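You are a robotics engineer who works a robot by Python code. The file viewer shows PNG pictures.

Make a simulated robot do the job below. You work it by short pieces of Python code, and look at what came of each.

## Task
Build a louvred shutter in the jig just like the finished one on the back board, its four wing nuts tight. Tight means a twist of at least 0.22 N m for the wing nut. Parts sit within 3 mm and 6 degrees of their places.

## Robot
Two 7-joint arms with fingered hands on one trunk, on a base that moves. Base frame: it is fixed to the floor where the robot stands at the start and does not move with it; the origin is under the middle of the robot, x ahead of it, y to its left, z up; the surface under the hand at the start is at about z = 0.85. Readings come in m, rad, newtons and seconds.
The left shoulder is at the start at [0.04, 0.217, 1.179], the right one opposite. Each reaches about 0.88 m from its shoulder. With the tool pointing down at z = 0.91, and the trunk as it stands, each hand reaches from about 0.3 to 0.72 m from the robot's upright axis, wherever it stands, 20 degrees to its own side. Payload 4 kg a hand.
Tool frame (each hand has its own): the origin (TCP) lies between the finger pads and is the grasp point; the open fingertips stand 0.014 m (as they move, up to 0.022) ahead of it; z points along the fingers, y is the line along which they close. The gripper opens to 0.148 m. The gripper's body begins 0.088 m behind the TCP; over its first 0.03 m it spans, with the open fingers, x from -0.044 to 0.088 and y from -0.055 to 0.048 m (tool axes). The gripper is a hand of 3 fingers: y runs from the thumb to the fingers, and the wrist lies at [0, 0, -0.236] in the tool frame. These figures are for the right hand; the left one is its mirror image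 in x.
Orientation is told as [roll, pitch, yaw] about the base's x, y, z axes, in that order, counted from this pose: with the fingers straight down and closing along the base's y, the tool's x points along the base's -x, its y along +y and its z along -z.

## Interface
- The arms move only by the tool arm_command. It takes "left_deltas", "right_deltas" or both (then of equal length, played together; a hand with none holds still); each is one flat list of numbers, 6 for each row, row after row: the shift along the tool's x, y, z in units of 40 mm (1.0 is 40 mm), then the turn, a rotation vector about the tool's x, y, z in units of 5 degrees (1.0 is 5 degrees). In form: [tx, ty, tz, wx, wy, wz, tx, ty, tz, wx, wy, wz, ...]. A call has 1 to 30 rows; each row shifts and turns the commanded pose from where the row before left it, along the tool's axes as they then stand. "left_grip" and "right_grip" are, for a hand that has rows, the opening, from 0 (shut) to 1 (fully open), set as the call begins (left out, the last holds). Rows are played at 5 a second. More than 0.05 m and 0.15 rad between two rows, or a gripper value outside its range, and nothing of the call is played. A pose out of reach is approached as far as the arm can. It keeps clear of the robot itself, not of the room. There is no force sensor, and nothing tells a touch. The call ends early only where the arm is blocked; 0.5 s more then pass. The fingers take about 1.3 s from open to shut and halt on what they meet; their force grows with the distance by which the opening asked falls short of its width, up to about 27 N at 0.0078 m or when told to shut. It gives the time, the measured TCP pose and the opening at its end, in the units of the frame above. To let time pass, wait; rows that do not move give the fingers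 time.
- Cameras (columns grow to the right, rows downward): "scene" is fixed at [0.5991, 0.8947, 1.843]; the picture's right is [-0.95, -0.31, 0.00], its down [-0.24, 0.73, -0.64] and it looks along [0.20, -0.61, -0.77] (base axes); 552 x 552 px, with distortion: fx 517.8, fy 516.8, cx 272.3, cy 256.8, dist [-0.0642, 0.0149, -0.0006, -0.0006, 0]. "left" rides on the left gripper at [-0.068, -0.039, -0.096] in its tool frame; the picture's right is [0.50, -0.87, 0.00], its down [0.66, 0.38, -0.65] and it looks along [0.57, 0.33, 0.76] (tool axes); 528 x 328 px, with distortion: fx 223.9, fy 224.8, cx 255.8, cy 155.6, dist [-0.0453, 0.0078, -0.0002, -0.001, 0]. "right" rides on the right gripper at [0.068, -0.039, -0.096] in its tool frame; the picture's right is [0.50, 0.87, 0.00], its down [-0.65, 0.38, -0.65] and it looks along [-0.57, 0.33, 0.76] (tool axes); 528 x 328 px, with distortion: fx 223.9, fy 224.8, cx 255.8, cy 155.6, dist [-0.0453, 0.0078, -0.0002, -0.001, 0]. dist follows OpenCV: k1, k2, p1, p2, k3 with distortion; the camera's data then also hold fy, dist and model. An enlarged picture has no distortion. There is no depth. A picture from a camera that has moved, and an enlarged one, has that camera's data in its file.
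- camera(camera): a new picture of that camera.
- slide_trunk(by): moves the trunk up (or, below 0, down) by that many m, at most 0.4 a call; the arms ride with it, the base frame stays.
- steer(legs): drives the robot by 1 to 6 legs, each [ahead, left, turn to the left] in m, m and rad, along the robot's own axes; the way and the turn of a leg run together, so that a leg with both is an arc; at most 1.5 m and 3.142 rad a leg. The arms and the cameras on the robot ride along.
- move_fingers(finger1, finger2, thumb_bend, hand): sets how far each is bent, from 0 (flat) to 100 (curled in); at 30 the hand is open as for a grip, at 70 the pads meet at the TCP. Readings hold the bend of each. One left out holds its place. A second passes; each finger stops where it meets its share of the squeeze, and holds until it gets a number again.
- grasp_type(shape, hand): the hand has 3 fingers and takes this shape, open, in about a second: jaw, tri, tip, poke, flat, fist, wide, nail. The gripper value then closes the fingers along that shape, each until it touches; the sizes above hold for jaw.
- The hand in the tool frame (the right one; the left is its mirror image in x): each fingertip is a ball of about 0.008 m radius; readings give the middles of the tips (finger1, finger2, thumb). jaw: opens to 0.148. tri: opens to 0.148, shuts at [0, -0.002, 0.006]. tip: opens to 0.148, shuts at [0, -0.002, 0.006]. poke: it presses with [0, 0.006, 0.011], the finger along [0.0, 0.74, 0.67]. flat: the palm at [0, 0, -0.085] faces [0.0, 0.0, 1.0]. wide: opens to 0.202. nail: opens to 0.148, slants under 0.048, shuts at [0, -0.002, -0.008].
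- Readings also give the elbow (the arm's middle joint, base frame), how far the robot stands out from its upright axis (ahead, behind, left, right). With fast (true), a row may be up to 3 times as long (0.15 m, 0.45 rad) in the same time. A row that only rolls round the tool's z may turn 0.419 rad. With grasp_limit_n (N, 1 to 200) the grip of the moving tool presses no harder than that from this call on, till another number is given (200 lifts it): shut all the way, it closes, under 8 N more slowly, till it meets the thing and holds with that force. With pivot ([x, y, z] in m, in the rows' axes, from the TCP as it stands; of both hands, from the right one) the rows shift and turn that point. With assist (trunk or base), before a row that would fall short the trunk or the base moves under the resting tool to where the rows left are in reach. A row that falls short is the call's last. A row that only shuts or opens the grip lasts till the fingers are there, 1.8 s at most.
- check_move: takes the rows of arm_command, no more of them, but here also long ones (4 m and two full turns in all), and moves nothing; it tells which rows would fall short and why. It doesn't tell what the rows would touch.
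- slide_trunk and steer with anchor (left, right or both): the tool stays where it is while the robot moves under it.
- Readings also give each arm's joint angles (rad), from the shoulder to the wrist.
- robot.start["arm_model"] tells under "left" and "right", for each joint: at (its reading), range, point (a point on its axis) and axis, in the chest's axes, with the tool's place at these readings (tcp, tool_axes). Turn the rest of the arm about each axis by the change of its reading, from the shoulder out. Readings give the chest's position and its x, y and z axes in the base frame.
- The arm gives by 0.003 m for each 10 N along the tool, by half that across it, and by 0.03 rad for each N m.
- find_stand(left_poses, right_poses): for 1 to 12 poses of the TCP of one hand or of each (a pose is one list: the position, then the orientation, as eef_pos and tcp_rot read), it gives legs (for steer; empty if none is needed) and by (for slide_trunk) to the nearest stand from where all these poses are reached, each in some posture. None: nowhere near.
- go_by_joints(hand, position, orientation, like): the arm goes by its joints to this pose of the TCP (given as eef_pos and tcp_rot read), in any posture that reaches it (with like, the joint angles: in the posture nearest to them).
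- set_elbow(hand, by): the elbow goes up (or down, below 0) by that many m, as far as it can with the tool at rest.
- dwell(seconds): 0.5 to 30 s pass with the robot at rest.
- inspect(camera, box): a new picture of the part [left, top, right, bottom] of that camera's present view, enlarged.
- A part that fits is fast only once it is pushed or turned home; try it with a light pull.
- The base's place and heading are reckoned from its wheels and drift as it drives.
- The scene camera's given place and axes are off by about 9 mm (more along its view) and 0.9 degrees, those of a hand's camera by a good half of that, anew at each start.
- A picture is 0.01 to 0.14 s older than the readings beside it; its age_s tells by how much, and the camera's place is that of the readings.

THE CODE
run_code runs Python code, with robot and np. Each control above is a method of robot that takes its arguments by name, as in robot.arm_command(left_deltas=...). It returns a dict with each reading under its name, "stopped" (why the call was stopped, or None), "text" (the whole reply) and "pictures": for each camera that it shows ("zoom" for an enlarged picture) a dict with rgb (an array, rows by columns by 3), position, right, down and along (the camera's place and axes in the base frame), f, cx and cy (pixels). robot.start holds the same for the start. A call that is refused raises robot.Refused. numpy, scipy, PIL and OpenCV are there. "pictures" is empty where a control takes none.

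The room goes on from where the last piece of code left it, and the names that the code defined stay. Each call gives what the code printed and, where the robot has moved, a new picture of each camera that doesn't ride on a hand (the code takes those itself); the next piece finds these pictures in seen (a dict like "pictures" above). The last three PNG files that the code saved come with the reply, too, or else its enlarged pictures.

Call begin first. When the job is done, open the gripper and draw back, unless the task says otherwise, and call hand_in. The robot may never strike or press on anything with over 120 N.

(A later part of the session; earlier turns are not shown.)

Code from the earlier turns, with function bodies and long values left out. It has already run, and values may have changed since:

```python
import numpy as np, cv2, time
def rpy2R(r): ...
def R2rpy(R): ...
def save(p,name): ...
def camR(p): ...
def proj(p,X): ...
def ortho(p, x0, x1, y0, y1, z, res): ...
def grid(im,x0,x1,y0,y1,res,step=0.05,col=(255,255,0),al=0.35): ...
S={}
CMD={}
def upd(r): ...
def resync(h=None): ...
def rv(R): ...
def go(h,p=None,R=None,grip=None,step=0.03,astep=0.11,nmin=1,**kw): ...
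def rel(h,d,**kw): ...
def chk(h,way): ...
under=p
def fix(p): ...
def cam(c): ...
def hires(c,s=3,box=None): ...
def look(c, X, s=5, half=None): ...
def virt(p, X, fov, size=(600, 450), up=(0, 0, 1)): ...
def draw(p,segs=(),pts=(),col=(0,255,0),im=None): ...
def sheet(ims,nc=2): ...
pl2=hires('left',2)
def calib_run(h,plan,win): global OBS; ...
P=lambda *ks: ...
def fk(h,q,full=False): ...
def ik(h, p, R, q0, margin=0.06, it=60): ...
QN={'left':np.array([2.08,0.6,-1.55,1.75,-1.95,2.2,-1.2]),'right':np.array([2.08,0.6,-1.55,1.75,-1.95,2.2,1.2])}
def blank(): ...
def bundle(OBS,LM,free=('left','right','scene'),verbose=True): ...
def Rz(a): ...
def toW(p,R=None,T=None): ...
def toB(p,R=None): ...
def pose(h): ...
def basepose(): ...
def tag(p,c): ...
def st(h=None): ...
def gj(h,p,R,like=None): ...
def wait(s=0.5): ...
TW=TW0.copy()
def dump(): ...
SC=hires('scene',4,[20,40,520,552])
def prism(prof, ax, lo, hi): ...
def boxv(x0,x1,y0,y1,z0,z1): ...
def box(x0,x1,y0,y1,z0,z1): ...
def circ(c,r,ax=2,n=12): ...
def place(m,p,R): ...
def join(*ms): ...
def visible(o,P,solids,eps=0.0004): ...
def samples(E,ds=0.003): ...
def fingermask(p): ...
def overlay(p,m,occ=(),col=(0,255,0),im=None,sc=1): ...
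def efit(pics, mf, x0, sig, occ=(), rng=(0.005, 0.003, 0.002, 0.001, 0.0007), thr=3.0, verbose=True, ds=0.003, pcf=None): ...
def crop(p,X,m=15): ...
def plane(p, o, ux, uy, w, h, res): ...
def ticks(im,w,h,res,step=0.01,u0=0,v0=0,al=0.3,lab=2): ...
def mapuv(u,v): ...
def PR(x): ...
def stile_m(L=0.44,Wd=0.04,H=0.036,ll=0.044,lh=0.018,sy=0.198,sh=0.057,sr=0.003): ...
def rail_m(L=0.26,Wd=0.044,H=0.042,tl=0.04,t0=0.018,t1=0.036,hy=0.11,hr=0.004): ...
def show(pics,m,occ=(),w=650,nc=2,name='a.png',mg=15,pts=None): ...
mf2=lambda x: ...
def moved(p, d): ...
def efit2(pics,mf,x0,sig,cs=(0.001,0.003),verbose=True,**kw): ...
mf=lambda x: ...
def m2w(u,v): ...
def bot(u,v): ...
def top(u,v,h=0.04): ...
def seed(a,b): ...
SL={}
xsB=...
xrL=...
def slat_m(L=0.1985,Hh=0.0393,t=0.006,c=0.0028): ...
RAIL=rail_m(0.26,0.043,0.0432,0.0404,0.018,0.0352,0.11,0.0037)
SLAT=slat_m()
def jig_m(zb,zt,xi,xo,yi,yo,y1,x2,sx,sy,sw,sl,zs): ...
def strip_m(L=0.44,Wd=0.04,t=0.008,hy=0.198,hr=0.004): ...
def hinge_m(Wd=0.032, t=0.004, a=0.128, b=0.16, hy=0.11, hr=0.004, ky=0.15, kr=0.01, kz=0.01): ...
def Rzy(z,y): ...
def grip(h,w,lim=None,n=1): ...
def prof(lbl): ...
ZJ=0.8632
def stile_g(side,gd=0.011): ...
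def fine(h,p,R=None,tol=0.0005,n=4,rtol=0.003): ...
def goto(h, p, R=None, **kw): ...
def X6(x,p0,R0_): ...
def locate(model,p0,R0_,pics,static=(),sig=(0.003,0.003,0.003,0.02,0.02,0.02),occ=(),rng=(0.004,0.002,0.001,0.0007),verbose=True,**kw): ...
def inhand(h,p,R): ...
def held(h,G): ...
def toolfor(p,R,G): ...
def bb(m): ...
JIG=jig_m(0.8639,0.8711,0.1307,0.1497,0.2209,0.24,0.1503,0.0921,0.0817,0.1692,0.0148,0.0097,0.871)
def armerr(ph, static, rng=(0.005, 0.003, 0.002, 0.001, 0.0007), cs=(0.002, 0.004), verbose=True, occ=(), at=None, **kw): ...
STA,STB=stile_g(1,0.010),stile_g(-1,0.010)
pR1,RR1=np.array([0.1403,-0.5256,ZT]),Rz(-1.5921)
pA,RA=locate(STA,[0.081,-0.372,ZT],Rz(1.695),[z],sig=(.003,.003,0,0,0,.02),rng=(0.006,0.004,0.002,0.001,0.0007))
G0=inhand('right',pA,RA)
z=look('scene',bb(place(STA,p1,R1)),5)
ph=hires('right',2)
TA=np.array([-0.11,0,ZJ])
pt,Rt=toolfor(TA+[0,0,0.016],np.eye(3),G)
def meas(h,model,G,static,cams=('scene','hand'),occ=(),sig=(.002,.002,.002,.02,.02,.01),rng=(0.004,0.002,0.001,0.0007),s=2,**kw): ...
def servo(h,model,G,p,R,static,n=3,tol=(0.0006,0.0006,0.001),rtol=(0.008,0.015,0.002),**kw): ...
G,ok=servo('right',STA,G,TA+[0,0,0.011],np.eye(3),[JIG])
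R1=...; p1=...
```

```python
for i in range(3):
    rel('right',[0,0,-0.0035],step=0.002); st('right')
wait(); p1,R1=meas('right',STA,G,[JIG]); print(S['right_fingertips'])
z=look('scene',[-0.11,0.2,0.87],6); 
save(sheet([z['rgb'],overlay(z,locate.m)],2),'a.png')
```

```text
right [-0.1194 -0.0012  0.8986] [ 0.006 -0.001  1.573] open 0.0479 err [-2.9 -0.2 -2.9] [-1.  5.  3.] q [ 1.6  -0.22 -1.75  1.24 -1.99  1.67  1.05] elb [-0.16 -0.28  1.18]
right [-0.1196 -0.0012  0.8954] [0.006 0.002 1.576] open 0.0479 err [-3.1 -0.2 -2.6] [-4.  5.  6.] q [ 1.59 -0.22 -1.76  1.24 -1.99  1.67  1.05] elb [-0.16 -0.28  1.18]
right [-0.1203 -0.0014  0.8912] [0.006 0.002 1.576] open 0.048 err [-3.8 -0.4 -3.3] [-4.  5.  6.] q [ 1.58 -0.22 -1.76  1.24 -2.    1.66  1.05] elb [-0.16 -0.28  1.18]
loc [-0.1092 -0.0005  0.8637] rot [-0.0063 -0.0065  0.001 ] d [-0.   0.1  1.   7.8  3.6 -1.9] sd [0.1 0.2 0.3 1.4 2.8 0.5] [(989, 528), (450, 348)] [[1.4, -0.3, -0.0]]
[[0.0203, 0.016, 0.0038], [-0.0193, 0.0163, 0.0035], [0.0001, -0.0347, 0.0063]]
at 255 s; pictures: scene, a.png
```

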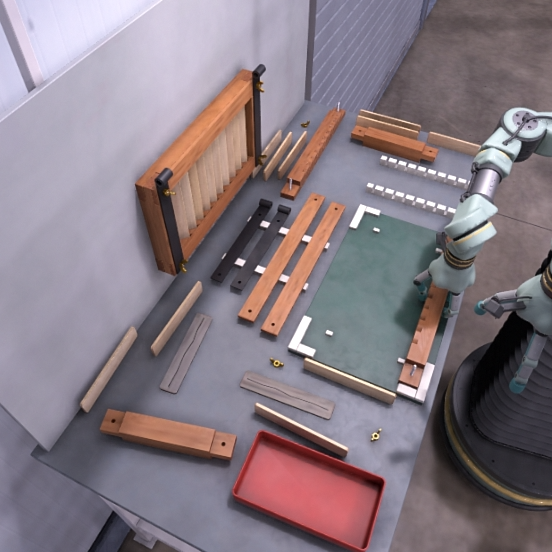

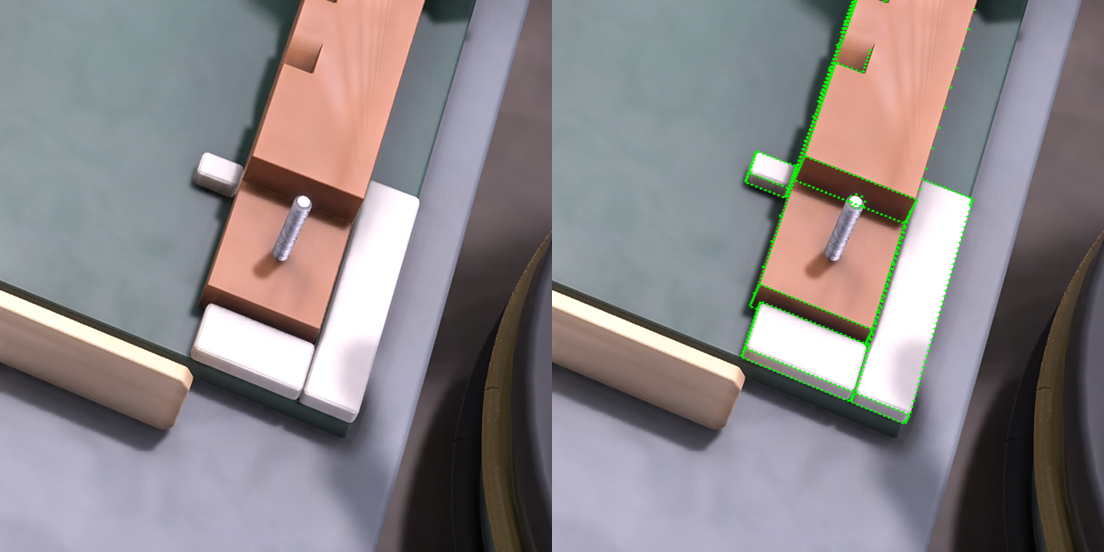

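```python
rel('right',[0,0,-0.001]); grip('right',0.08); rel('right',[0,0,0.1],step=0.025)
go('right',[0.0,-0.22,1.03],[0,0,2.2],grip=1.0); wait()
z=look('scene',bb(JIG),5); ph=hires('right',3)
pA,RA=locate(STA,TA,np.eye(3),[z,ph],[JIG],sig=(.002,.002,.002,.005,.01,.005),rng=(0.003,0.002,0.001,0.0007))
show(locate.pc,locate.m,w=800,pts=bb(place(STA,pA,RA)),mg=40)
```

```text
loc [-0.1107 -0.0004  0.8625] rot [0.0019 0.0285 0.0001] d [-0.7 -0.4 -0.7  1.9 28.5  0.1] sd [0.1 0.1 0.2 0.9 2.4 0.3] [(1379, 1136), (799, 441)] [[0.4, 1.3, 0.2]]
at 261 s; pictures: scene, a.png
```

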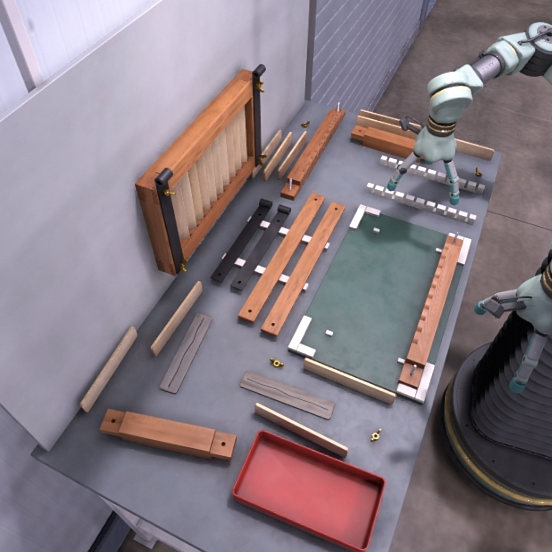

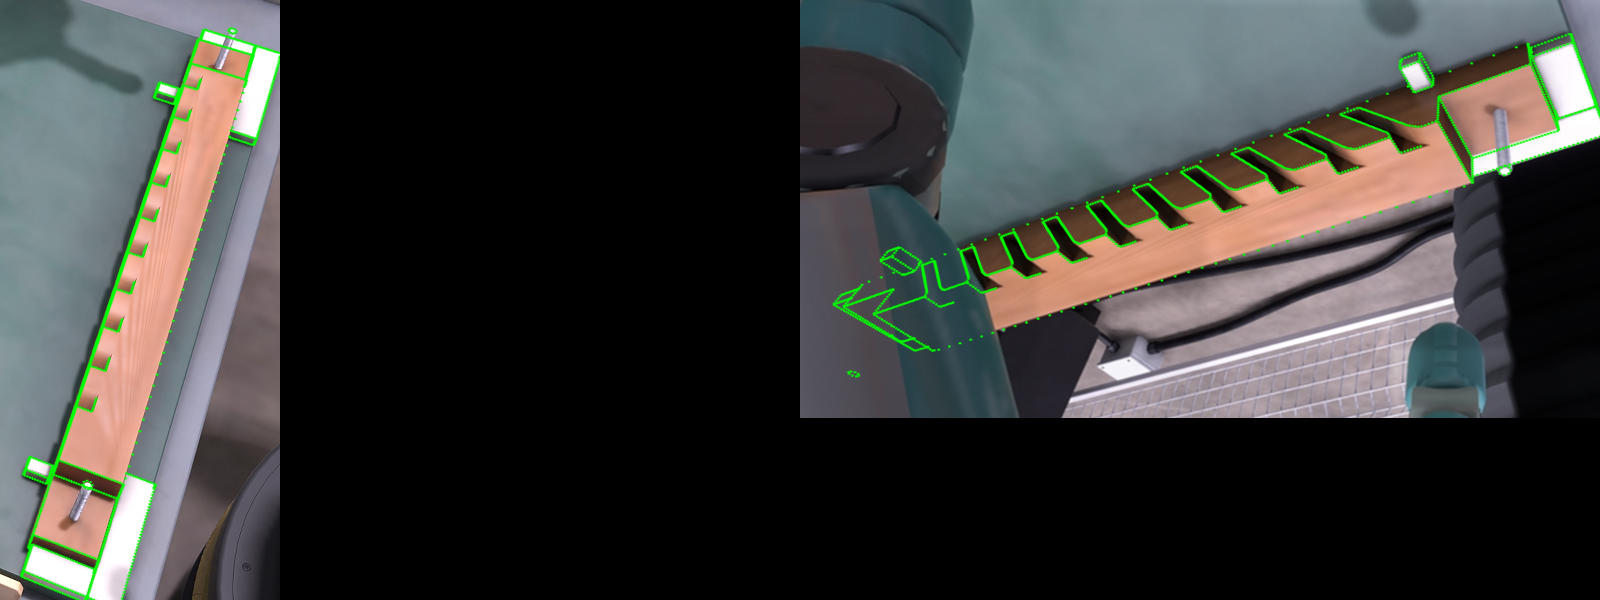

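```python
ZJ=0.8625; TA[2]=ZJ
pA,RA=locate(STA,TA,np.eye(3),[z,ph],[JIG],sig=(.002,.002,.001,0,0,.005),rng=(0.002,0.001,0.0007))
def ikW(h,base,p,R,q0=None,dz=0):
    Rb=Rz(base[2]);pc_=Rb.T@(np.array(p)-[base[0],base[1],1.1785+dz])-[0.005,-0.002,0]
    best=None
    for q7 in((-2.4,0,2.4) if q0 is None else (None,)):
        qq=QN[h].copy() if q0 is None else np.array(q0)
        if q7 is not None: qq[6]=q7
        q,e=ik(h,pc_,Rb.T@R,qq)
        if best is None or e<best[1]-1e-3 or (e<1e-3 and abs(q[6])<abs(best[0][6])): best=(q,e)
    q,e=best;el=Rb@(fk(h,q,True)[2][3]+[0.005,-0.002,0])+[base[0],base[1],1.1785+dz]
    return q,e,el
c45=np.sqrt(0.5)
RINS=Rzy([0,c45,-c45],[0,-c45,-c45])
def gY(i): return 0.16-0.032*i   # groove centre Y at z=3mm; i=0 leftmost
def tilted(t,y=1): return Rzy([np.sin(t),0,-np.cos(t)],[y*np.cos(t),0,y*np.sin(t)])
tests={'stB':([0.35,-0.415,0.876],tilted(0,1)),'stB-':([0.35,-0.415,0.876],tilted(0,-1)),'stBput':([0.11,0,0.89],tilted(0,1)),'stBput-':([0.11,0,0.89],tilted(0,-1)),
'B1':([0.396,-0.354,0.885],tilted(0)),'B2':([0.433,-0.33,0.885],tilted(0.2)),'B3':([0.469,-0.34,0.885],tilted(0.5)),'nutB':([0.42,-0.5,0.86],tilted(0)),'R3':([0.186,-0.628,0.885],rpy2R([0,0,np.pi])),'R1':([-0.043,-0.608,0.885],rpy2R([0,0,np.pi])),
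'ins0':([0,0.137,0.889],RINS),'ins9':([0,-0.151,0.889],RINS),'ins9up':([0,-0.2,0.94],RINS),'L1':([0.005,0.26,0.885],rpy2R([0,0,np.pi])),'L2':([0.054,0.396,0.885],rpy2R([0,0,np.pi]))}
for base in([-0.42,-0.25,0.785],[-0.425,-0.2,0.6],[-0.41,-0.3,1.0]):
    print(base)
    for k,(p,R) in tests.items():
        q,e,el=ikW('right',base,p,R); print('  ',k,round(e*1e3,1),q.round(2),el.round(2))
blank()
```

```text
loc [-0.1099 -0.0006  0.8621] rot [ 0.      0.     -0.0011] d [ 0.1 -0.6 -0.4  0.   0.  -1.1] sd [0.  0.1 0.2 0.  0.  0.3] [(1397, 1029), (799, 470)] [[0.2, 1.2, 0.7]]
[-0.42, -0.25, 0.785]
   stB 0.1 [ 0.86  1.19 -0.65  1.01 -2.59  2.03  2.94] [ 0.09 -0.52  1.1 ]
   stB- 0.0 [ 1.58  1.27 -1.87  1.01 -1.88  1.59  0.04] [ 0.1  -0.52  1.17]
   stBput 0.0 [ 1.64  0.57 -1.87  1.5  -1.95  1.57 -1.91] [ 0.11 -0.27  1.19]
   stBput- 0.0 [ 1.43  0.6  -1.51  1.5  -2.28  1.87  1.09] [ 0.11 -0.28  1.14]
   B1 0.0 [ 1.36  0.97 -1.3   0.52 -2.29  1.84  2.89] [ 0.12 -0.42  1.14]
   B2 1.5 [ 1.15  0.9  -0.68  0.63 -2.8   1.8   2.94] [ 0.12 -0.41  1.1 ]
   B3 0.0 [ 1.65  1.08 -2.13  0.94 -1.85  0.95 -2.62] [ 0.12 -0.46  1.18]
   nutB 40.8 [ 1.63  1.09 -2.51  0.49 -1.03  1.36  2.71] [ 0.12 -0.47  1.17]
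   R3 0.0 [ 1.72  2.   -1.82  1.59 -2.18  1.76 -1.72] [-0.08 -0.71  1.15]
   R1 0.0 [ 1.3   2.51 -1.83  2.37 -2.1   1.32 -1.29] [-0.26 -0.74  1.25]
   ins0 0.0 [ 0.92  0.51 -1.05  1.86 -2.71  1.31 -0.  ] [ 0.07 -0.29  0.99]
   ins9 8.6 [ 0.63  1.41 -1.13  2.45 -2.51  0.72  0.25] [ 0.06 -0.58  1.12]
   ins9up 26.9 [ 0.84  1.66 -1.26  2.45 -1.94  0.54 -0.15] [ 0.02 -0.63  1.19]
   L1 37.9 [ 1.48 -0.34 -1.74  0.09 -1.96  1.74 -0.85] [-0.11 -0.03  1.15]
   L2 141.3 [ 1.6  -0.21 -2.11  0.49 -1.36  1.23 -0.45] [-0.06 -0.06  1.17]
[-0.425, -0.2, 0.6]
   stB 0.0 [ 1.38  0.99 -1.46  0.7  -2.15  1.77  2.9 ] [ 0.08 -0.47  1.14]
   stB- 0.0 [ 1.57  0.97 -1.97  0.7  -1.73  1.58 -0.18] [ 0.08 -0.46  1.17]
   stBput 0.1 [ 1.64  0.44 -1.87  1.46 -1.93  1.56 -2.01] [ 0.09 -0.27  1.19]
   stBput- 0.2 [ 1.44  0.46 -1.53  1.46 -2.28  1.87  1.  ] [ 0.09 -0.28  1.14]
   B1 22.6 [ 1.59  0.78 -2.13  0.49 -1.5   1.54  2.93] [ 0.1  -0.4   1.17]
   B2 25.4 [ 1.43  0.61 -1.26  0.13 -2.29  1.54  2.81] [ 0.09 -0.33  1.15]
   B3 0.1 [ 1.53  0.82 -1.99  0.62 -1.7   0.98 -2.93] [ 0.09 -0.41  1.16]
   nutB 64.7 [ 1.41  0.82 -2.25  0.09 -1.15  1.55  2.47] [ 0.09 -0.42  1.12]
   R3 0.0 [ 1.83  1.74 -1.96  1.4  -2.11  1.72 -1.82] [-0.09 -0.67  1.16]
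   R1 0.0 [ 1.76  2.35 -1.82  2.24 -2.36  1.9  -1.67] [-0.3  -0.72  1.13]
   ins0 0.2 [ 0.92  0.41 -1.08  1.85 -2.65  1.32 -0.13] [ 0.04 -0.3   0.98]
   ins9 0.0 [ 0.96  1.34 -1.42  2.41 -2.33  0.71  0.04] [ 0.01 -0.59  1.12]
   ins9up 4.9 [ 0.8   1.54 -1.12  2.45 -1.93  0.7  -0.27] [-0.03 -0.64  1.16]
   L1 27.7 [ 1.46 -0.34 -1.57  0.46 -2.17  1.71 -0.68] [-0.08 -0.04  1.14]
   L2 134.7 [ 1.45 -0.34 -1.57  0.44 -2.07  1.35 -0.56] [-0.08 -0.05  1.14]
[-0.41, -0.3, 1.0]
   stB 2.0 [ 1.66  1.58 -1.91  1.25 -1.97  1.6  -2.94] [ 0.12 -0.56  1.17]
   stB- 0.0 [ 1.97  1.57 -2.22  1.24 -1.97  1.6   0.18] [ 0.12 -0.56  1.17]
   stBput 0.0 [ 1.65  0.76 -1.88  1.58 -1.98  1.57 -1.8 ] [ 0.14 -0.27  1.19]
   stBput- 0.0 [ 1.41  0.78 -1.49  1.58 -2.28  1.87  1.2 ] [ 0.14 -0.28  1.14]
   B1 0.1 [ 0.76  1.21 -0.42  0.91 -2.73  2.1   2.94] [ 0.14 -0.47  1.1 ]
   B2 0.0 [ 1.78  1.29 -2.18  0.98 -1.78  1.31 -2.83] [ 0.15 -0.46  1.19]
   B3 0.0 [ 1.9   1.37 -2.35  1.18 -2.03  0.99 -2.43] [ 0.14 -0.49  1.19]
   nutB 0.2 [ 1.6   1.3  -2.48  0.43 -1.17  1.49  2.69] [ 0.15 -0.47  1.16]
   R3 0.0 [ 1.7   2.29 -1.76  1.74 -2.24  1.81 -1.68] [-0.08 -0.72  1.14]
   R1 1.9 [ 0.69  2.51 -2.1   2.45 -2.13  0.42 -0.64] [-0.11 -0.67  1.39]
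   ins0 0.0 [ 0.89  0.66 -1.02  1.91 -2.77  1.31  0.14] [ 0.1  -0.29  1.  ]
   ins9 28.5 [ 0.69  1.55 -1.32  2.45 -2.76  0.56  0.63] [ 0.12 -0.56  1.16]
   ins9up 49.3 [ 0.86  1.81 -1.42  2.45 -1.94  0.34 -0.01] [ 0.08 -0.61  1.22]
   L1 33.9 [ 1.49 -0.21 -1.73  0.09 -1.95  1.74 -0.8 ] [-0.11 -0.03  1.15]
   L2 139.0 [ 1.5  -0.04 -1.74  0.49 -1.87  1.4  -0.43] [-0.05 -0.06  1.15]
at 261 s; pictures: z.png
```

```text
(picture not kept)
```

```python
F=[]
go('left',[-0.3,0.25,1.12],[0,0,-0.3]); F.append(hires('left',1.5))
go('left',[-0.3,0.25,1.12],[0,0,-1.1]); F.append(hires('left',1.5))
go('left',[-0.3,0.25,1.12],[0,0,0.6]); F.append(hires('left',1.5))
x0,x1,y0,y1,res=-1.6,0.3,-1.2,1.8,0.005
ims=[grid(ortho(f,x0,x1,y0,y1,0,res)[0],x0,x1,y0,y1,res,0.25) for f in F+[under]]
und=tag(under,'scene'); und={**under,'position':toW(under['position'])}; Rr=Rz(TW[2])@camR(under); und['right'],und['down'],und['along']=Rr.T
ims[3]=grid(ortho(und,-1.0,0.9,y0,y1,0,res)[0],-1.0,0.9,y0,y1,res,0.25)
save(sheet(ims,2),'a.png')
```

```text
at 271 s; pictures: scene, a.png
```

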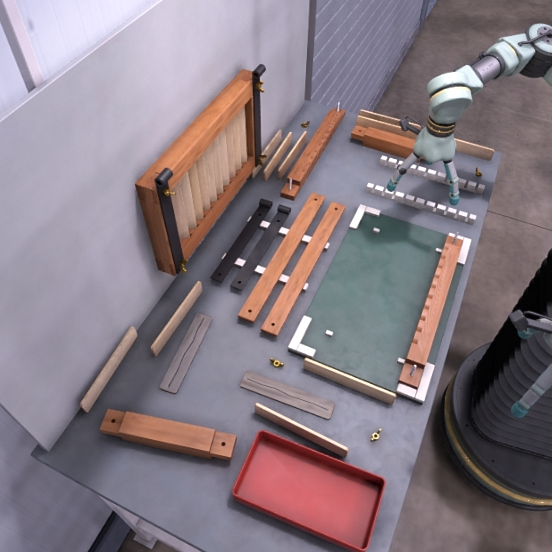

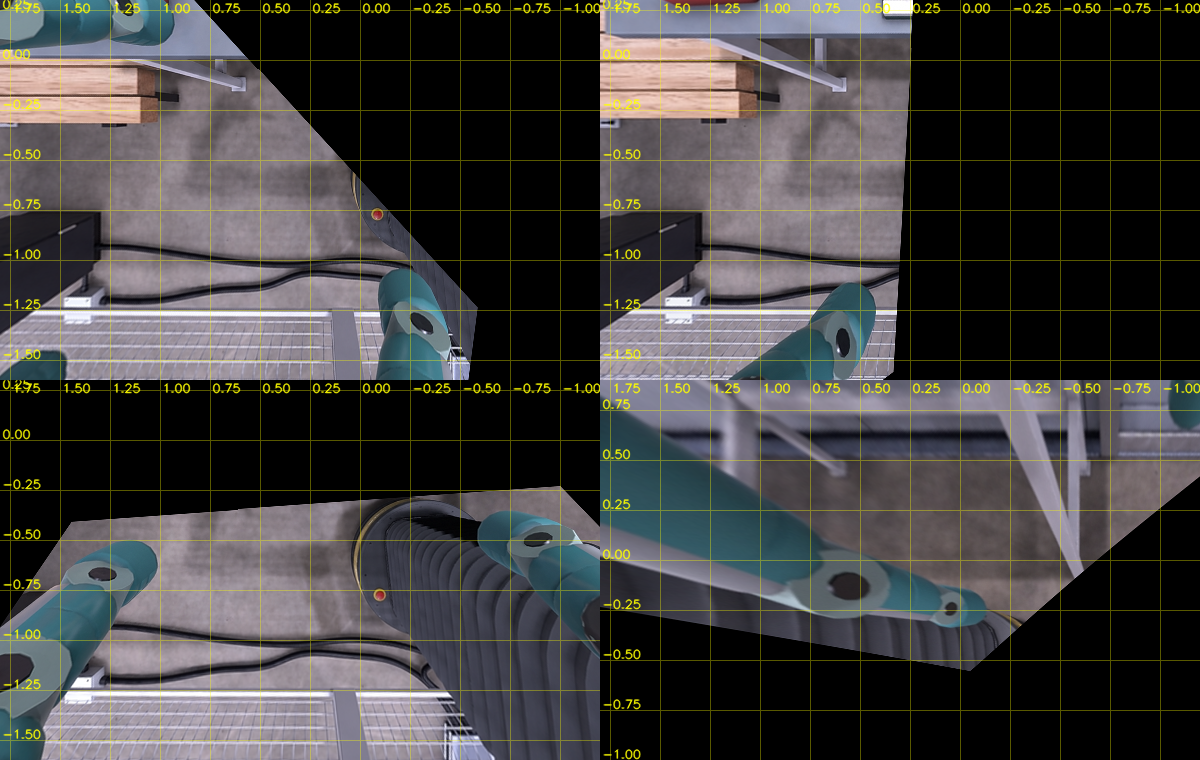

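```python
def rrect(xa,xb,hy,rc,z):
    P=[]
    for cx_,cy_,a0 in((xb-rc,hy-rc,0),(xa+rc,hy-rc,90),(xa+rc,-hy+rc,180),(xb-rc,-hy+rc,270)):
        for a in np.radians(np.linspace(a0,a0+90,5)): P.append([cx_+rc*np.cos(a),cy_+rc*np.sin(a),z])
    P=np.array(P+P[:1]);return P
def colsegs(conv):
    s=[]
    for zz in(0.25,0.85,0.99):
        P=np.array([conv(q) for q in rrect(-0.19,0.215,0.14,0.05,zz)]);s+=list(zip(P[:-1],P[1:]))
    return s
go('left',[-0.2,0.05,1.1],[0,0,0.9]); f4=hires('left',1.5)
plc=fix(pl2)
save(sheet([draw(virt(plc,[0,0,0.7],0.9,(500,600)),colsegs(lambda q:q)),draw(virt(F[2],toW([0,0,0.7]),0.9,(500,600)),colsegs(toW)),draw(virt(f4,toW([0.1,0,0.75]),0.7,(500,600)),colsegs(toW))],3),'a.png')
```

```text
at 273 s; pictures: scene, a.png
```

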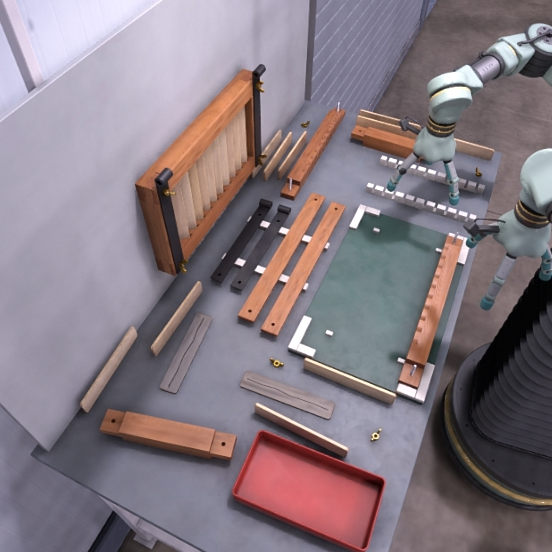

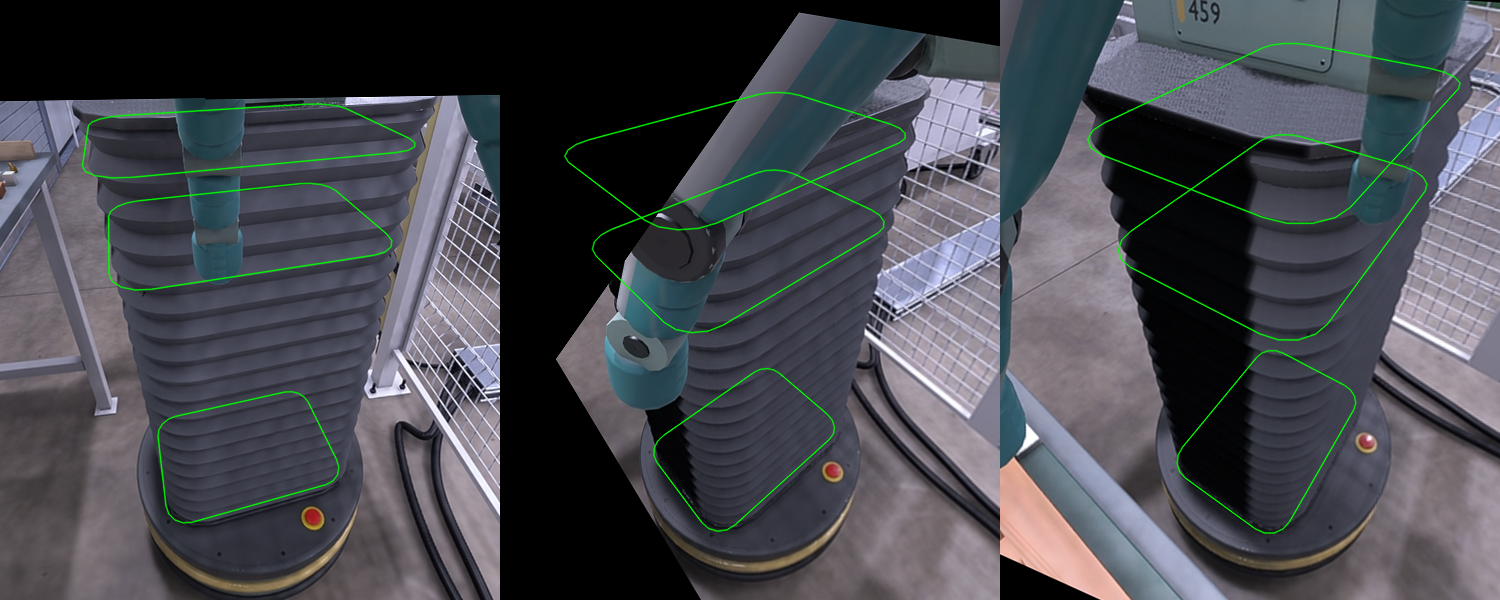

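```python
lib12=r'''
PARTS={}   # name -> (model,p,R)
def world(skip=(),near=None,r=0.6):
    return [place(*v) for k,v in PARTS.items() if k not in skip and (near is None or k=='jig' or np.linalg.norm(v[1]-near)<r)]
def drive(x,y,th,turn_first=True):
    b=basepose();dth=(th-b[2]+np.pi)%(2*np.pi)-np.pi;legs=[]
    assert x<=-0.405 and b[0]<=-0.40
    hd=th if turn_first else b[2]
    d=Rz(-hd)@np.array([x-b[0],y-b[1],0])
    T=[[0.,0.,float(dth)]] if abs(dth)>0.01 else []
    L=[[float(d[0]),float(d[1]),0.]] if np.linalg.norm(d)>0.004 else []
    legs=T+L if turn_first else L+T
    if not legs: return
    r=upd(robot.steer(legs=legs)); resync()
    print('drive',r['stopped'],basepose())
    return r
def coarse(p,stat,about,rg=0.02,ra=0.03,step=0.002,astep=0.01,occ=()):
    E=stat[0];I,T=samples(E,0.006);P=E[I,0]+(E[I,1]-E[I,0])*T[:,None];D=E[I,1]-E[I,0];D/=np.linalg.norm(D,axis=1,keepdims=True)
    H,W=p['rgb'].shape[:2];uv=proj(p,P);ok=(uv[:,0]>4)&(uv[:,0]<W-5)&(uv[:,1]>4)&(uv[:,1]<H-5)
    ok[ok]&=visible(np.array(p['position']),P[ok],list(stat[1])+list(occ));P=P[ok];D=D[ok]
    if len(P)>1200: j=np.random.RandomState(0).choice(len(P),1200,False);P=P[j];D=D[j]
    t=proj(p,P+D*1e-4)-proj(p,P);t/=np.linalg.norm(t,axis=1,keepdims=True)+1e-12;n=np.c_[-t[:,1],t[:,0]]
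    s=p['f']/np.median((P-p['position'])@np.array(p['along']))
    im=cv2.GaussianBlur(p['rgb'].astype(np.float32),(0,0),max(1,s*step*0.4));gx=cv2.Sobel(im,-1,1,0);gy=cv2.Sobel(im,-1,0,1)
    fm=fingermask(p);gx[fm]=0;gy[fm]=0;out=[]
    g=np.arange(-rg,rg+1e-9,step)
    for a in np.arange(-ra,ra+1e-9,astep):
        Q=(P-about)@Rz(a).T+about
        for dx in g:
            X=Q[None]+np.c_[np.full(len(g),dx),g,np.zeros(len(g))][:,None]
            uv=proj(p,X);u=np.clip(np.round(uv[...,0]),0,W-1).astype(int);v=np.clip(np.round(uv[...,1]),0,H-1).astype(int)
            sc=np.sqrt(np.linalg.norm(gx[v,u]*n[None,:,0,None]+gy[v,u]*n[None,:,1,None],axis=2)).mean(1)
            out+=[(q,dx,dy,a) for q,dy in zip(sc,g)]
    out=np.array(out);b=out[out[:,0].argmax()];far=np.hypot(out[:,1]-b[1],out[:,2]-b[2])>0.008
    return b[1:],b[0],out[far,0].max() if far.any() else 0
def setTW(d,a,about):
    # true = Rz(a)(read-about)+about+d
    global TW
    t=Rz(a)@(np.array([TW[0],TW[1],0])-about)+about+d
    for k in CMD: CMD[k]=(Rz(a)@(CMD[k][0]-about)+about+[d[0],d[1],0],Rz(a)@CMD[k][1])
    TW=np.array([t[0],t[1],TW[2]+a])
def retag(p,d,a,about):
    q=dict(p);q['p_raw']=Rz(a)@(p['p_raw']-about)+about+d;q['R_raw']=Rz(a)@p['R_raw'];q['tcp']=(Rz(a)@(p['tcp'][0]-about)+about+d,Rz(a)@p['tcp'][1]);return fix(q)
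def register(h,skip=(),occ=(),rg=0.02,ra=0.03,s=2,ph=None):
    ph=hires(h,s) if ph is None else ph
    ab=ph['tcp'][0]*[1,1,0];stat=join(*world(skip,ph['tcp'][0],0.55))
    b,s1,s2=coarse(ph,stat,ab,rg,ra,occ=occ)
    d=-np.array([b[0],b[1],0]);a=-b[2];setTW(d,a,ab);ph=retag(ph,d,a,ab)
    d2,w2=armerr(ph,[stat],rng=(0.003,0.002,0.001,0.0007),verbose=False,occ=occ,cs=(0.002,0.005))
    ab=ph['tcp'][0]*[1,1,0];d3=d2*[1,1,0];setTW(d3,w2[2],ab);ph=retag(ph,d3,w2[2],ab)
    print('register: shift mm',((d+d3)*1e3).round(1)[:2],'turn mrad',round((a+w2[2])*1e3,1),'dz',round(d2[2]*1e3,1),'tilt',(w2[:2]*1e3).round(1),'score %.2f/%.2f'%(s1,s2),efit.info,'base',basepose())
    register.p=ph;register.m=stat;register.dz=d2[2];register.ok=s1>1.04*s2 and efit.info[0][1]>0.35*efit.info[0][0]
    return ph
'''
open('lib12.py','w').write(lib12); exec(lib12)
STRIP=strip_m(0.4396,0.0394,0.0078,0.198,0.0039)
HINGE=hinge_m(0.0318,0.003,0.1278,0.16,0.11,0.0038,0.1478,0.0098,0.0098)
I3=np.eye(3)
PARTS['jig']=(JIG,np.zeros(3),I3); PARTS['stA']=(STA,np.array([-0.1099,-0.0006,0.8622]),Rz(-0.001))
pB,RB=locate(STB,xsB[:3],Rz(xsB[3]),[SC],sig=(.002,.002,0,0,0,.01)); PARTS['stB']=(STB,pB,RB)
PARTS['railR']=(RAIL,pR1,RR1); PARTS['railL']=(RAIL,*PR(xrL))
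for k in SL: PARTS[k]=(SLAT,*PR(SL[k]))
PARTS['stripA']=(STRIP,np.array([0.2019,0.0049,0.866]),I3); PARTS['stripB']=(STRIP,np.array([0.2639,-0.0051,0.866]),I3)
go('left',toW([0.36,0.3,1.14]),[0,0,1.0]); go('right',toW([0.42,-0.25,1.08]),[0,0,0.6]); st()
drive(-0.435,-0.28,0.95); st('right')
go('right',[0.1,-0.25,1.06],[0,0,0.0]); wait(); st('right')
ph=register('right'); save(overlay(ph,register.m),'a.png')
```

```text
loc [ 0.3486 -0.4155  0.85  ] rot [0.     0.     0.0184] d [ 0.  -0.1  0.   0.   0.  -0.1] sd [0.  0.1 0.  0.  0.  0.3] [(695, 494)] []
left [-0.2289  0.1244  1.1405] [ 0.003 -0.003  1.006] open 0.1477 err [ 3.2 -1.   0.5] [4. 1. 6.] q [ 2.25  1.04 -1.72  2.08 -1.86  2.24 -0.42] elb [-0.41  0.32  1.3 ]
right [-0.111  -0.4165  1.0755] [0.005 0.006 0.6  ] open 0.1464 err [ 0.4 -2.  -4.5] [1. 8. 0.] q [ 2.    0.91 -1.69  2.01 -1.92  2.04  1.5 ] elb [-0.24 -0.67  1.28]
drive None [-0.4348 -0.2793  0.9813]
right [ 0.0119 -0.0696  1.0753] [0.007 0.004 1.475] open 0.1464 err [0. 0. 0.] [0. 0. 0.] q [ 2.    0.91 -1.69  2.01 -1.92  2.04  1.5 ] elb [ 0.12 -0.32  1.28]
right [ 0.0994 -0.2476  1.0583] [ 0.002 -0.003  0.001] open 0.1464 err [-0.6  2.4 -1.7] [ 2. -3.  1.] q [ 2.05  1.47 -1.65  2.16 -2.2   2.38  2.38] elb [ 0.11 -0.51  1.2 ]
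register: shift mm [-1.  3.] turn mrad 2.1 dz 0.6 tilt [-0.5  1.6] score 10.66/8.27 [(1303, 812)] base [-0.436  -0.2773  0.9854]
at 287 s; pictures: scene, a.png
```

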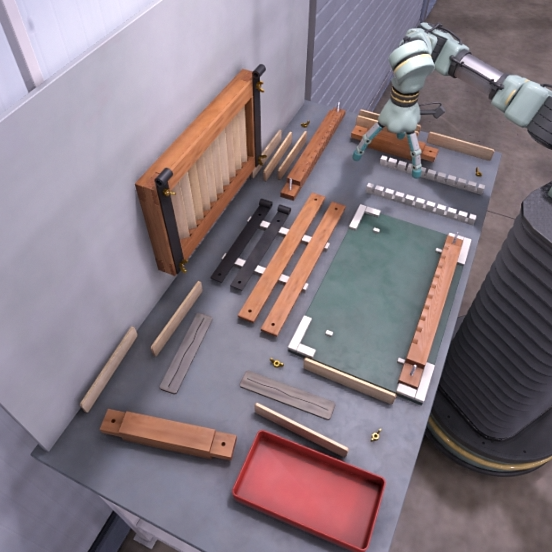

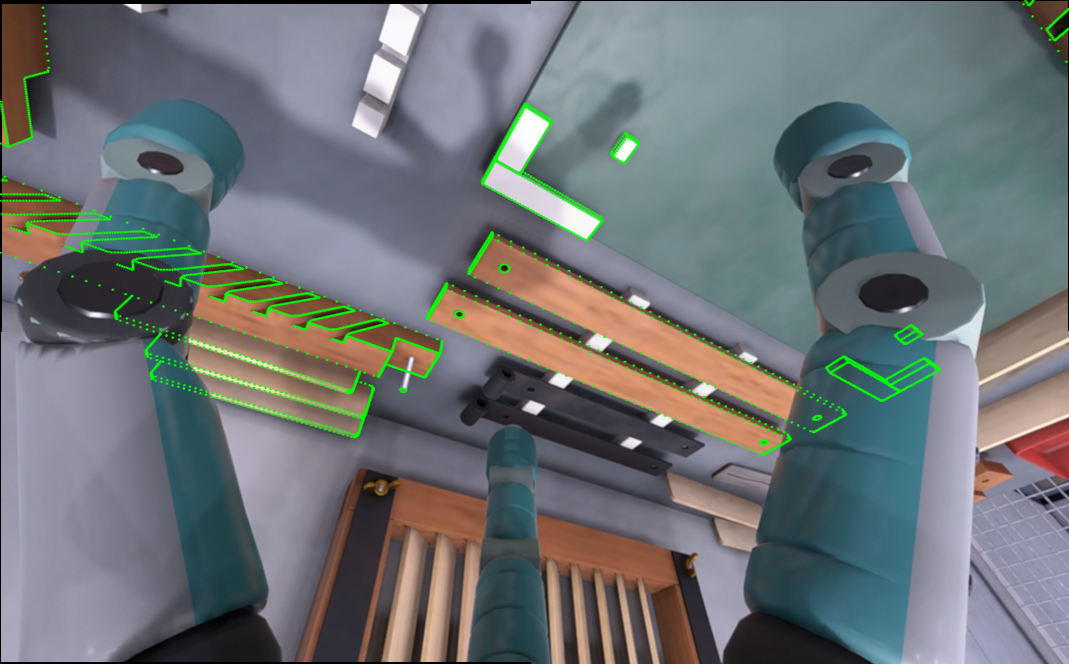

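```python
Rg=Rzy([0,0,-1],-RB[:,0]); pg=pB+RB[:,1]*(-0.068)+[0,0,0.03]+Rg[:,1]*0.0093
print(R2rpy(Rg),pg)
go('right',[0.2,-0.4,1.03],[0,0,1.0]); print(chk('right',[(pg+[0,0,0.06],Rg),(pg,Rg)]))
goto('right',pg+[0,0,0.06],Rg,grip=0.076/0.148); wait(); st('right')
ph=hires('right',2); d,w=armerr(ph,world(near=pg,r=0.35))
z=look('scene',pg,5)
save(sheet([overlay(armerr.p,join(*world(near=pg,r=0.35)),sc=0.8),z],2),'a.png')
```

```text
[0.     0.     1.5892] [ 0.3405 -0.4836  0.88  ]
every row is in reach
right fingertips at the last pose, as now bent (base frame): [[0.812, -0.438, 0.874], [0.826, -0.297, 0.874], [0.941, -0.379, 0.875]]
right [ 0.341  -0.4836  0.9406] [-0.002  0.001  1.587] open 0.076 err [-2.1  1.1  0.3] [-1. -2. -2.] q [ 1.58  1.67 -1.6   1.1  -2.16  1.87 -0.2 ] elb [ 0.07 -0.57  1.18]
armerr mm [ 1.  -0.8 -0.1] mrad [0.7 3.7 0.8] sd [0.1 0.1 0.1 0.2 0.4 0.3] [(1506, 782)]
at 295 s; pictures: scene, a.png
```

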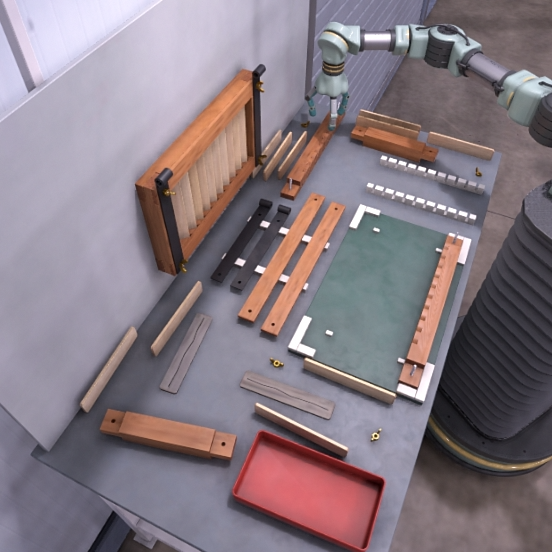

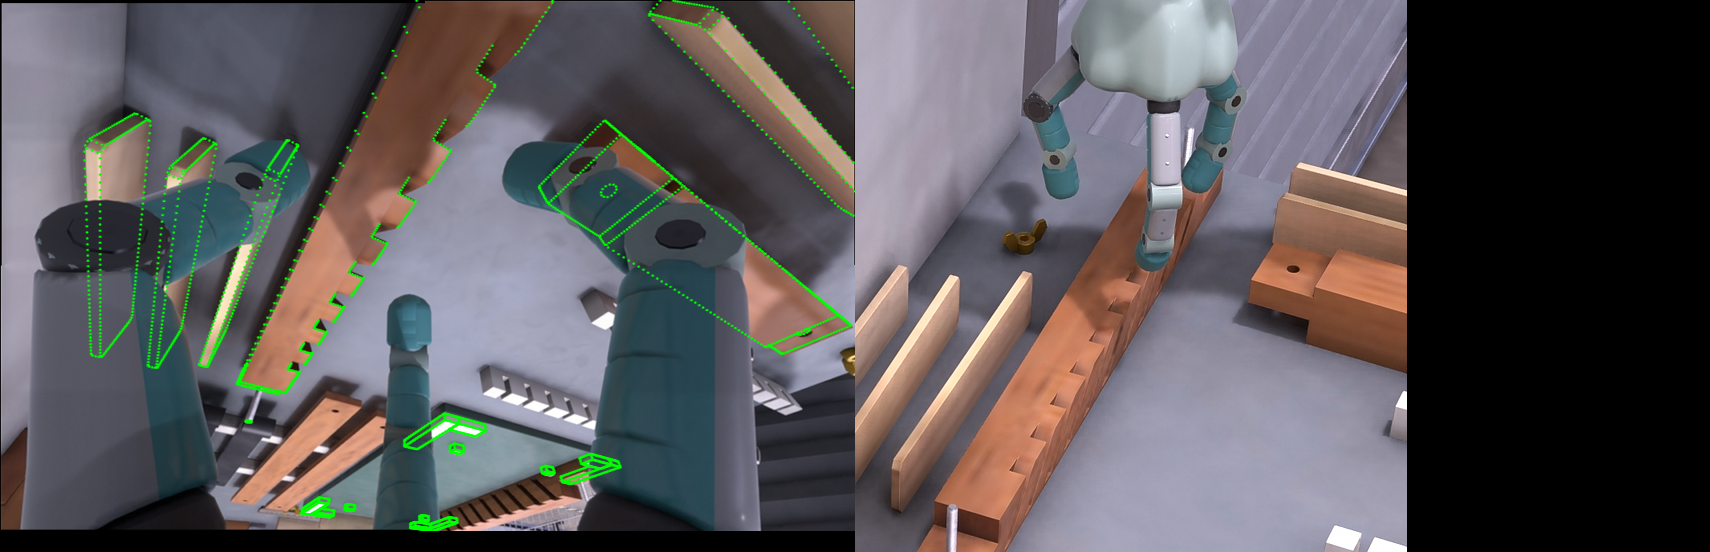

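```python
goto('right',pg-d*[1,1,0],Rg,step=0.015); st('right')
grip('right',0.049); wait(); print(S['right_fingertips'])
rel('right',[-0.018,0,0],step=0.003); wait(); st('right')
grip('right',0.072); rel('right',[0,0,0.09],step=0.02)
z=look('scene',bb(place(STB,pB,RB)),5)
pB,RB=locate(STB,pB+[-0.017,0,0],RB,[z],sig=(.005,.002,0,0,0,.03),rng=(0.008,0.005,0.003,0.002,0.001,0.0007)); PARTS['stB']=(STB,pB,RB)
save(overlay(z,join(*world(near=pB,r=0.2))),'a.png')
```

```text
right [ 0.3383 -0.4825  0.8789] [-0.002  0.001  1.587] open 0.076 err [-3.3 -0.3 -0.7] [-1. -2. -2.] q [ 1.5   1.65 -1.77  1.09 -1.91  1.59 -0.08] elb [ 0.07 -0.56  1.18]
[[0.0175, 0.0162, 0.0037], [-0.0228, 0.0167, 0.0047], [0.0004, -0.0365, 0.0059]]
right [ 0.3219 -0.4813  0.8798] [-0.001  0.003  1.583] open 0.049 err [-1.8  1.   0.2] [-3. -1. -6.] q [ 1.49  1.7  -1.75  1.2  -1.94  1.59 -0.01] elb [ 0.07 -0.58  1.18]
loc [ 0.3298 -0.4126  0.85  ] rot [0.     0.     0.0055] d [ -1.8   2.9   0.    0.    0.  -12.9] sd [0.1 0.2 0.  0.  0.  0.7] [(683, 221)] []
at 306 s; pictures: scene, a.png
```

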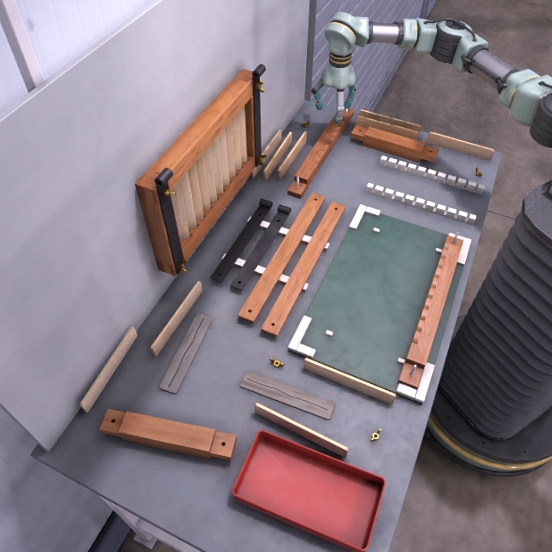

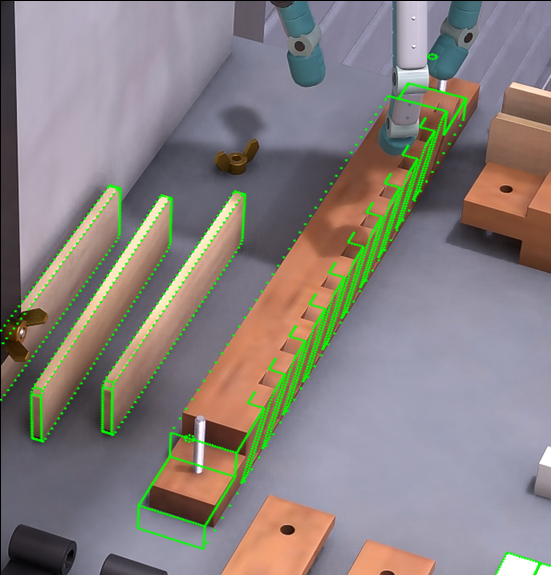

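```python
def find(name,pic,rg=0.03,ra=0.06,occ=(),upd_=True):
    m,p,R=PARTS[name]
    b,s1,s2=coarse(pic,place(m,p,R),p,rg,ra,occ=occ)
    p,R=locate(m,p+[b[0],b[1],0],Rz(b[2])@R,[pic],sig=(.002,.002,0,0,0,.01),rng=(0.003,0.002,0.001,0.0007),occ=occ)
    print(name,'score',round(s1,2),round(s2,2))
    if upd_: PARTS[name]=(m,p,R)
    return p,R
go('right',[0.25,-0.42,1.02],[0,0,2.6]); 
z=look('scene',bb(place(STB,pB,RB)),5,20)
pB,RB=find('stB',z)
save(overlay(z,join(*world(near=pB,r=0.35))),'a.png')
```

```text
loc [ 0.3288 -0.4308  0.85  ] rot [ 0.      0.     -0.0056] d [-0.9 -0.2  0.   0.   0.  -1. ] sd [0.  0.1 0.  0.  0.  0.3] [(675, 536)] []
stB score 8.2 7.1
at 309 s; pictures: scene, a.png
```

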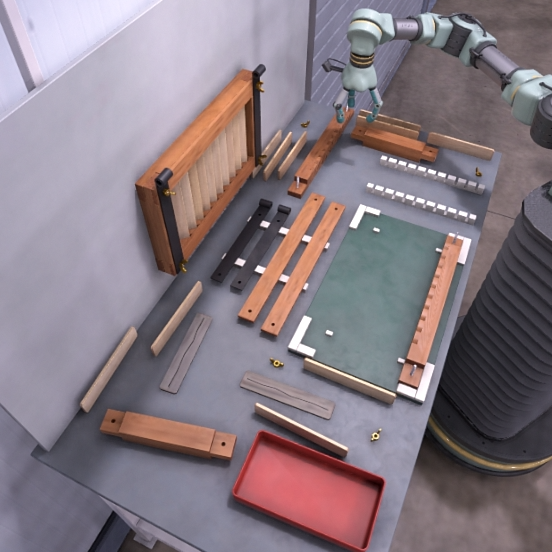

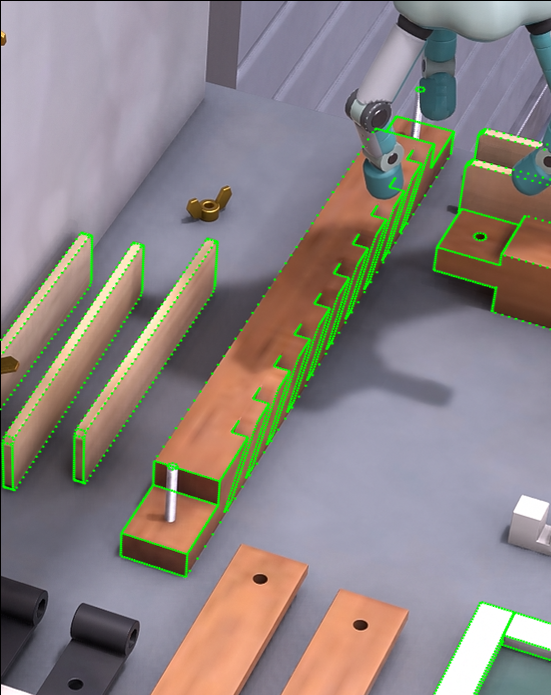

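```python
Rg=Rzy([0,0,-1],RB[:,0]); pg=pB+[0,0,0.026]+Rg[:,1]*0.0085
go('right',[0.27,-0.42,1.0],[0,0,3.8]); ok=chk('right',[(pg+[0,0,0.06],Rg),(pg,Rg)]); print(ok)
if ok.startswith('every'):
    goto('right',pg+[0,0,0.06],Rg,grip=0.074/0.148); wait(); st('right')
    ph=hires('right',2); d,w=armerr(ph,world(near=pg,r=0.35))
    goto('right',pg-d*[1,1,0],Rg,step=0.015); st('right')
    grip('right',0.056); grip('right',0.047); wait(); print(S['right_fingertips'])
    G=inhand('right',pB,RB)
    rel('right',[0,0,0.015],step=0.005); wait(); st('right')
    p1,R1=meas('right',STB,G,world(('stB',),pB,0.3),rng=(0.008,0.005,0.003,0.002,0.001,0.0007)); G=inhand('right',p1,R1); print(G[0])
    show(locate.pc,locate.m,w=700,pts=bb(place(STB,p1,R1)),mg=40)
else: blank()
```

```text
right hand would fall short: row 1 (row 1: joint 7 at its end (1 is at the shoulder); short by 0.01 m and 0.105 rad; another posture of the arm reaches the last pose; with assist the robot looks for a place from which the rows are in reach)
right fingertips at the last pose, as now bent (base frame): [[0.89, -0.283, 0.87], [0.88, -0.359, 0.869], [0.819, -0.313, 0.869]]
at 311 s; pictures: scene, z.png
```

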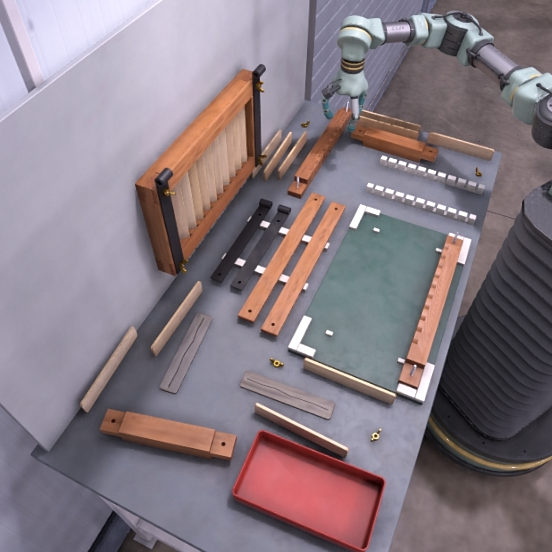

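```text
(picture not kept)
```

```python
go('right',pg+[0,0,0.07],[0,0,4.5]); st('right')
r=upd(robot.set_elbow(hand='right',by=0.08)); print(r['stopped']); st('right')
ok=chk('right',[(pg+[0,0,0.06],Rg),(pg,Rg)]); print(ok); blank()
```

```text
right [ 0.3351 -0.4282  0.9462] [-0.002  0.004 -1.787] open 0.0719 err [-2.3  2.7  0.2] [ 4.  1. -3.] q [ 1.08  1.62 -1.12  1.2  -2.12  1.87 -2.96] elb [ 0.08 -0.56  1.19]
None
right [ 0.3347 -0.4282  0.9452] [-0.001  0.001 -1.783] open 0.072 err [-2.7  2.6 -0.8] [1. 1. 1.] q [-0.08  1.83 -0.4   1.19 -1.54  1.46 -2.87] elb [ 0.08 -0.53  1.26]
right hand would fall short: row 2 (row 2: joint 7 at its end (1 is at the shoulder); short by 0.051 m and 0.035 rad; another posture of the arm reaches the last pose; with assist the robot looks for a place from which the rows are in reach)
right fingertips at the last pose, as now bent (base frame): [[0.89, -0.283, 0.871], [0.88, -0.359, 0.87], [0.819, -0.313, 0.869]]
at 316 s; pictures: scene, z.png
```

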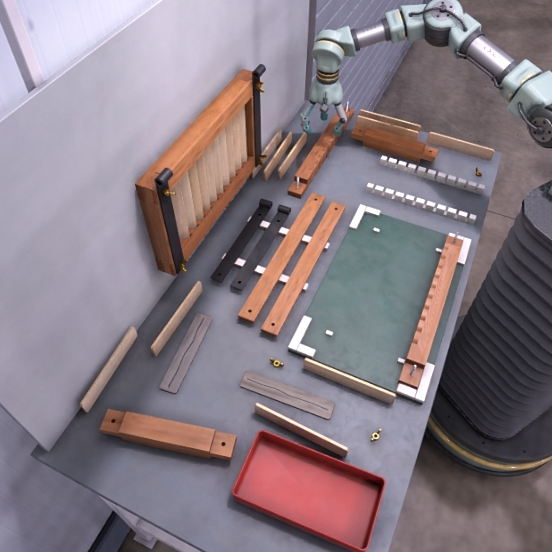

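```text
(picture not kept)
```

```python
go('right',[0.22,-0.36,1.1],[0,0,4.2]); st('right')
b=basepose(); tp=np.array([0.12,-0.2,1.1]); q,e,el=ikW('right',b,tp,rpy2R([0,0,3.6]),q0=[1.8,1.0,-1.7,1.8,-2,1.9,-1.2]); print(q,e)
gj('right',tp,[0,0,3.6],like=q); st('right')
for base in([-0.435,-0.38,0.8],[-0.435,-0.4,0.9]):
    for p_,R_ in((pg,Rg),(TA*[-1,1,1]+[0,0,0.03],Rg)):
        print(base,*ikW('right',base,p_,R_,q0=[1.6,1.2,-1.8,1.2,-2,1.6,-2.6]))
blank()
```

```text
right [ 0.2181 -0.3575  1.1011] [ 0.    -0.001 -2.084] open 0.072 err [-1.9  2.5  1.1] [-1.  0. -0.] q [ 0.2   2.22 -0.48  1.71 -1.4   1.56 -2.28] elb [ 0.01 -0.54  1.4 ]
[ 2.178   1.2999 -1.7811  1.9417 -2.1667  2.3724 -1.2658] 3.356425790707782e-05
right [ 0.1202 -0.2016  1.0996] [ 0.    -0.002 -2.683] open 0.0719 err [0. 0. 0.] [0. 0. 0.] q [ 2.09  1.32 -1.67  1.97 -2.21  2.41 -1.27] elb [ 0.11 -0.47  1.24]
[-0.435, -0.38, 0.8] [ 1.5517  1.0882 -1.8239  0.9841 -1.9039  1.6065 -2.9338] 0.0001617886675260067 [ 0.1072 -0.5787  1.1695]
[-0.435, -0.38, 0.8] [ 1.5398  0.1725 -1.748   0.7535 -1.9781  1.7132 -2.2844] 0.00012957868346319255 [ 0.027  -0.2645  1.1646]
[-0.435, -0.4, 0.9] [ 1.5588  1.2195 -1.8243  1.0697 -1.9206  1.6008 -2.876 ] 9.577791575401182e-05 [ 0.1161 -0.5909  1.1712]
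[-0.435, -0.4, 0.9] [ 1.543   0.2817 -1.7464  0.8133 -1.9815  1.7077 -2.2314] 2.992421768963844e-05 [ 0.0405 -0.2681  1.166 ]
at 323 s; pictures: scene, z.png
```

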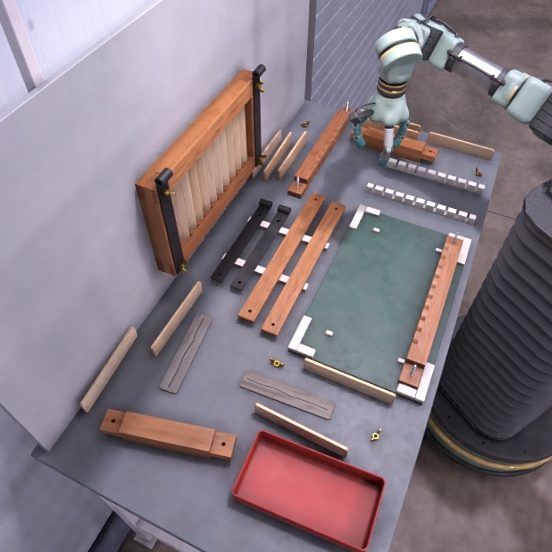

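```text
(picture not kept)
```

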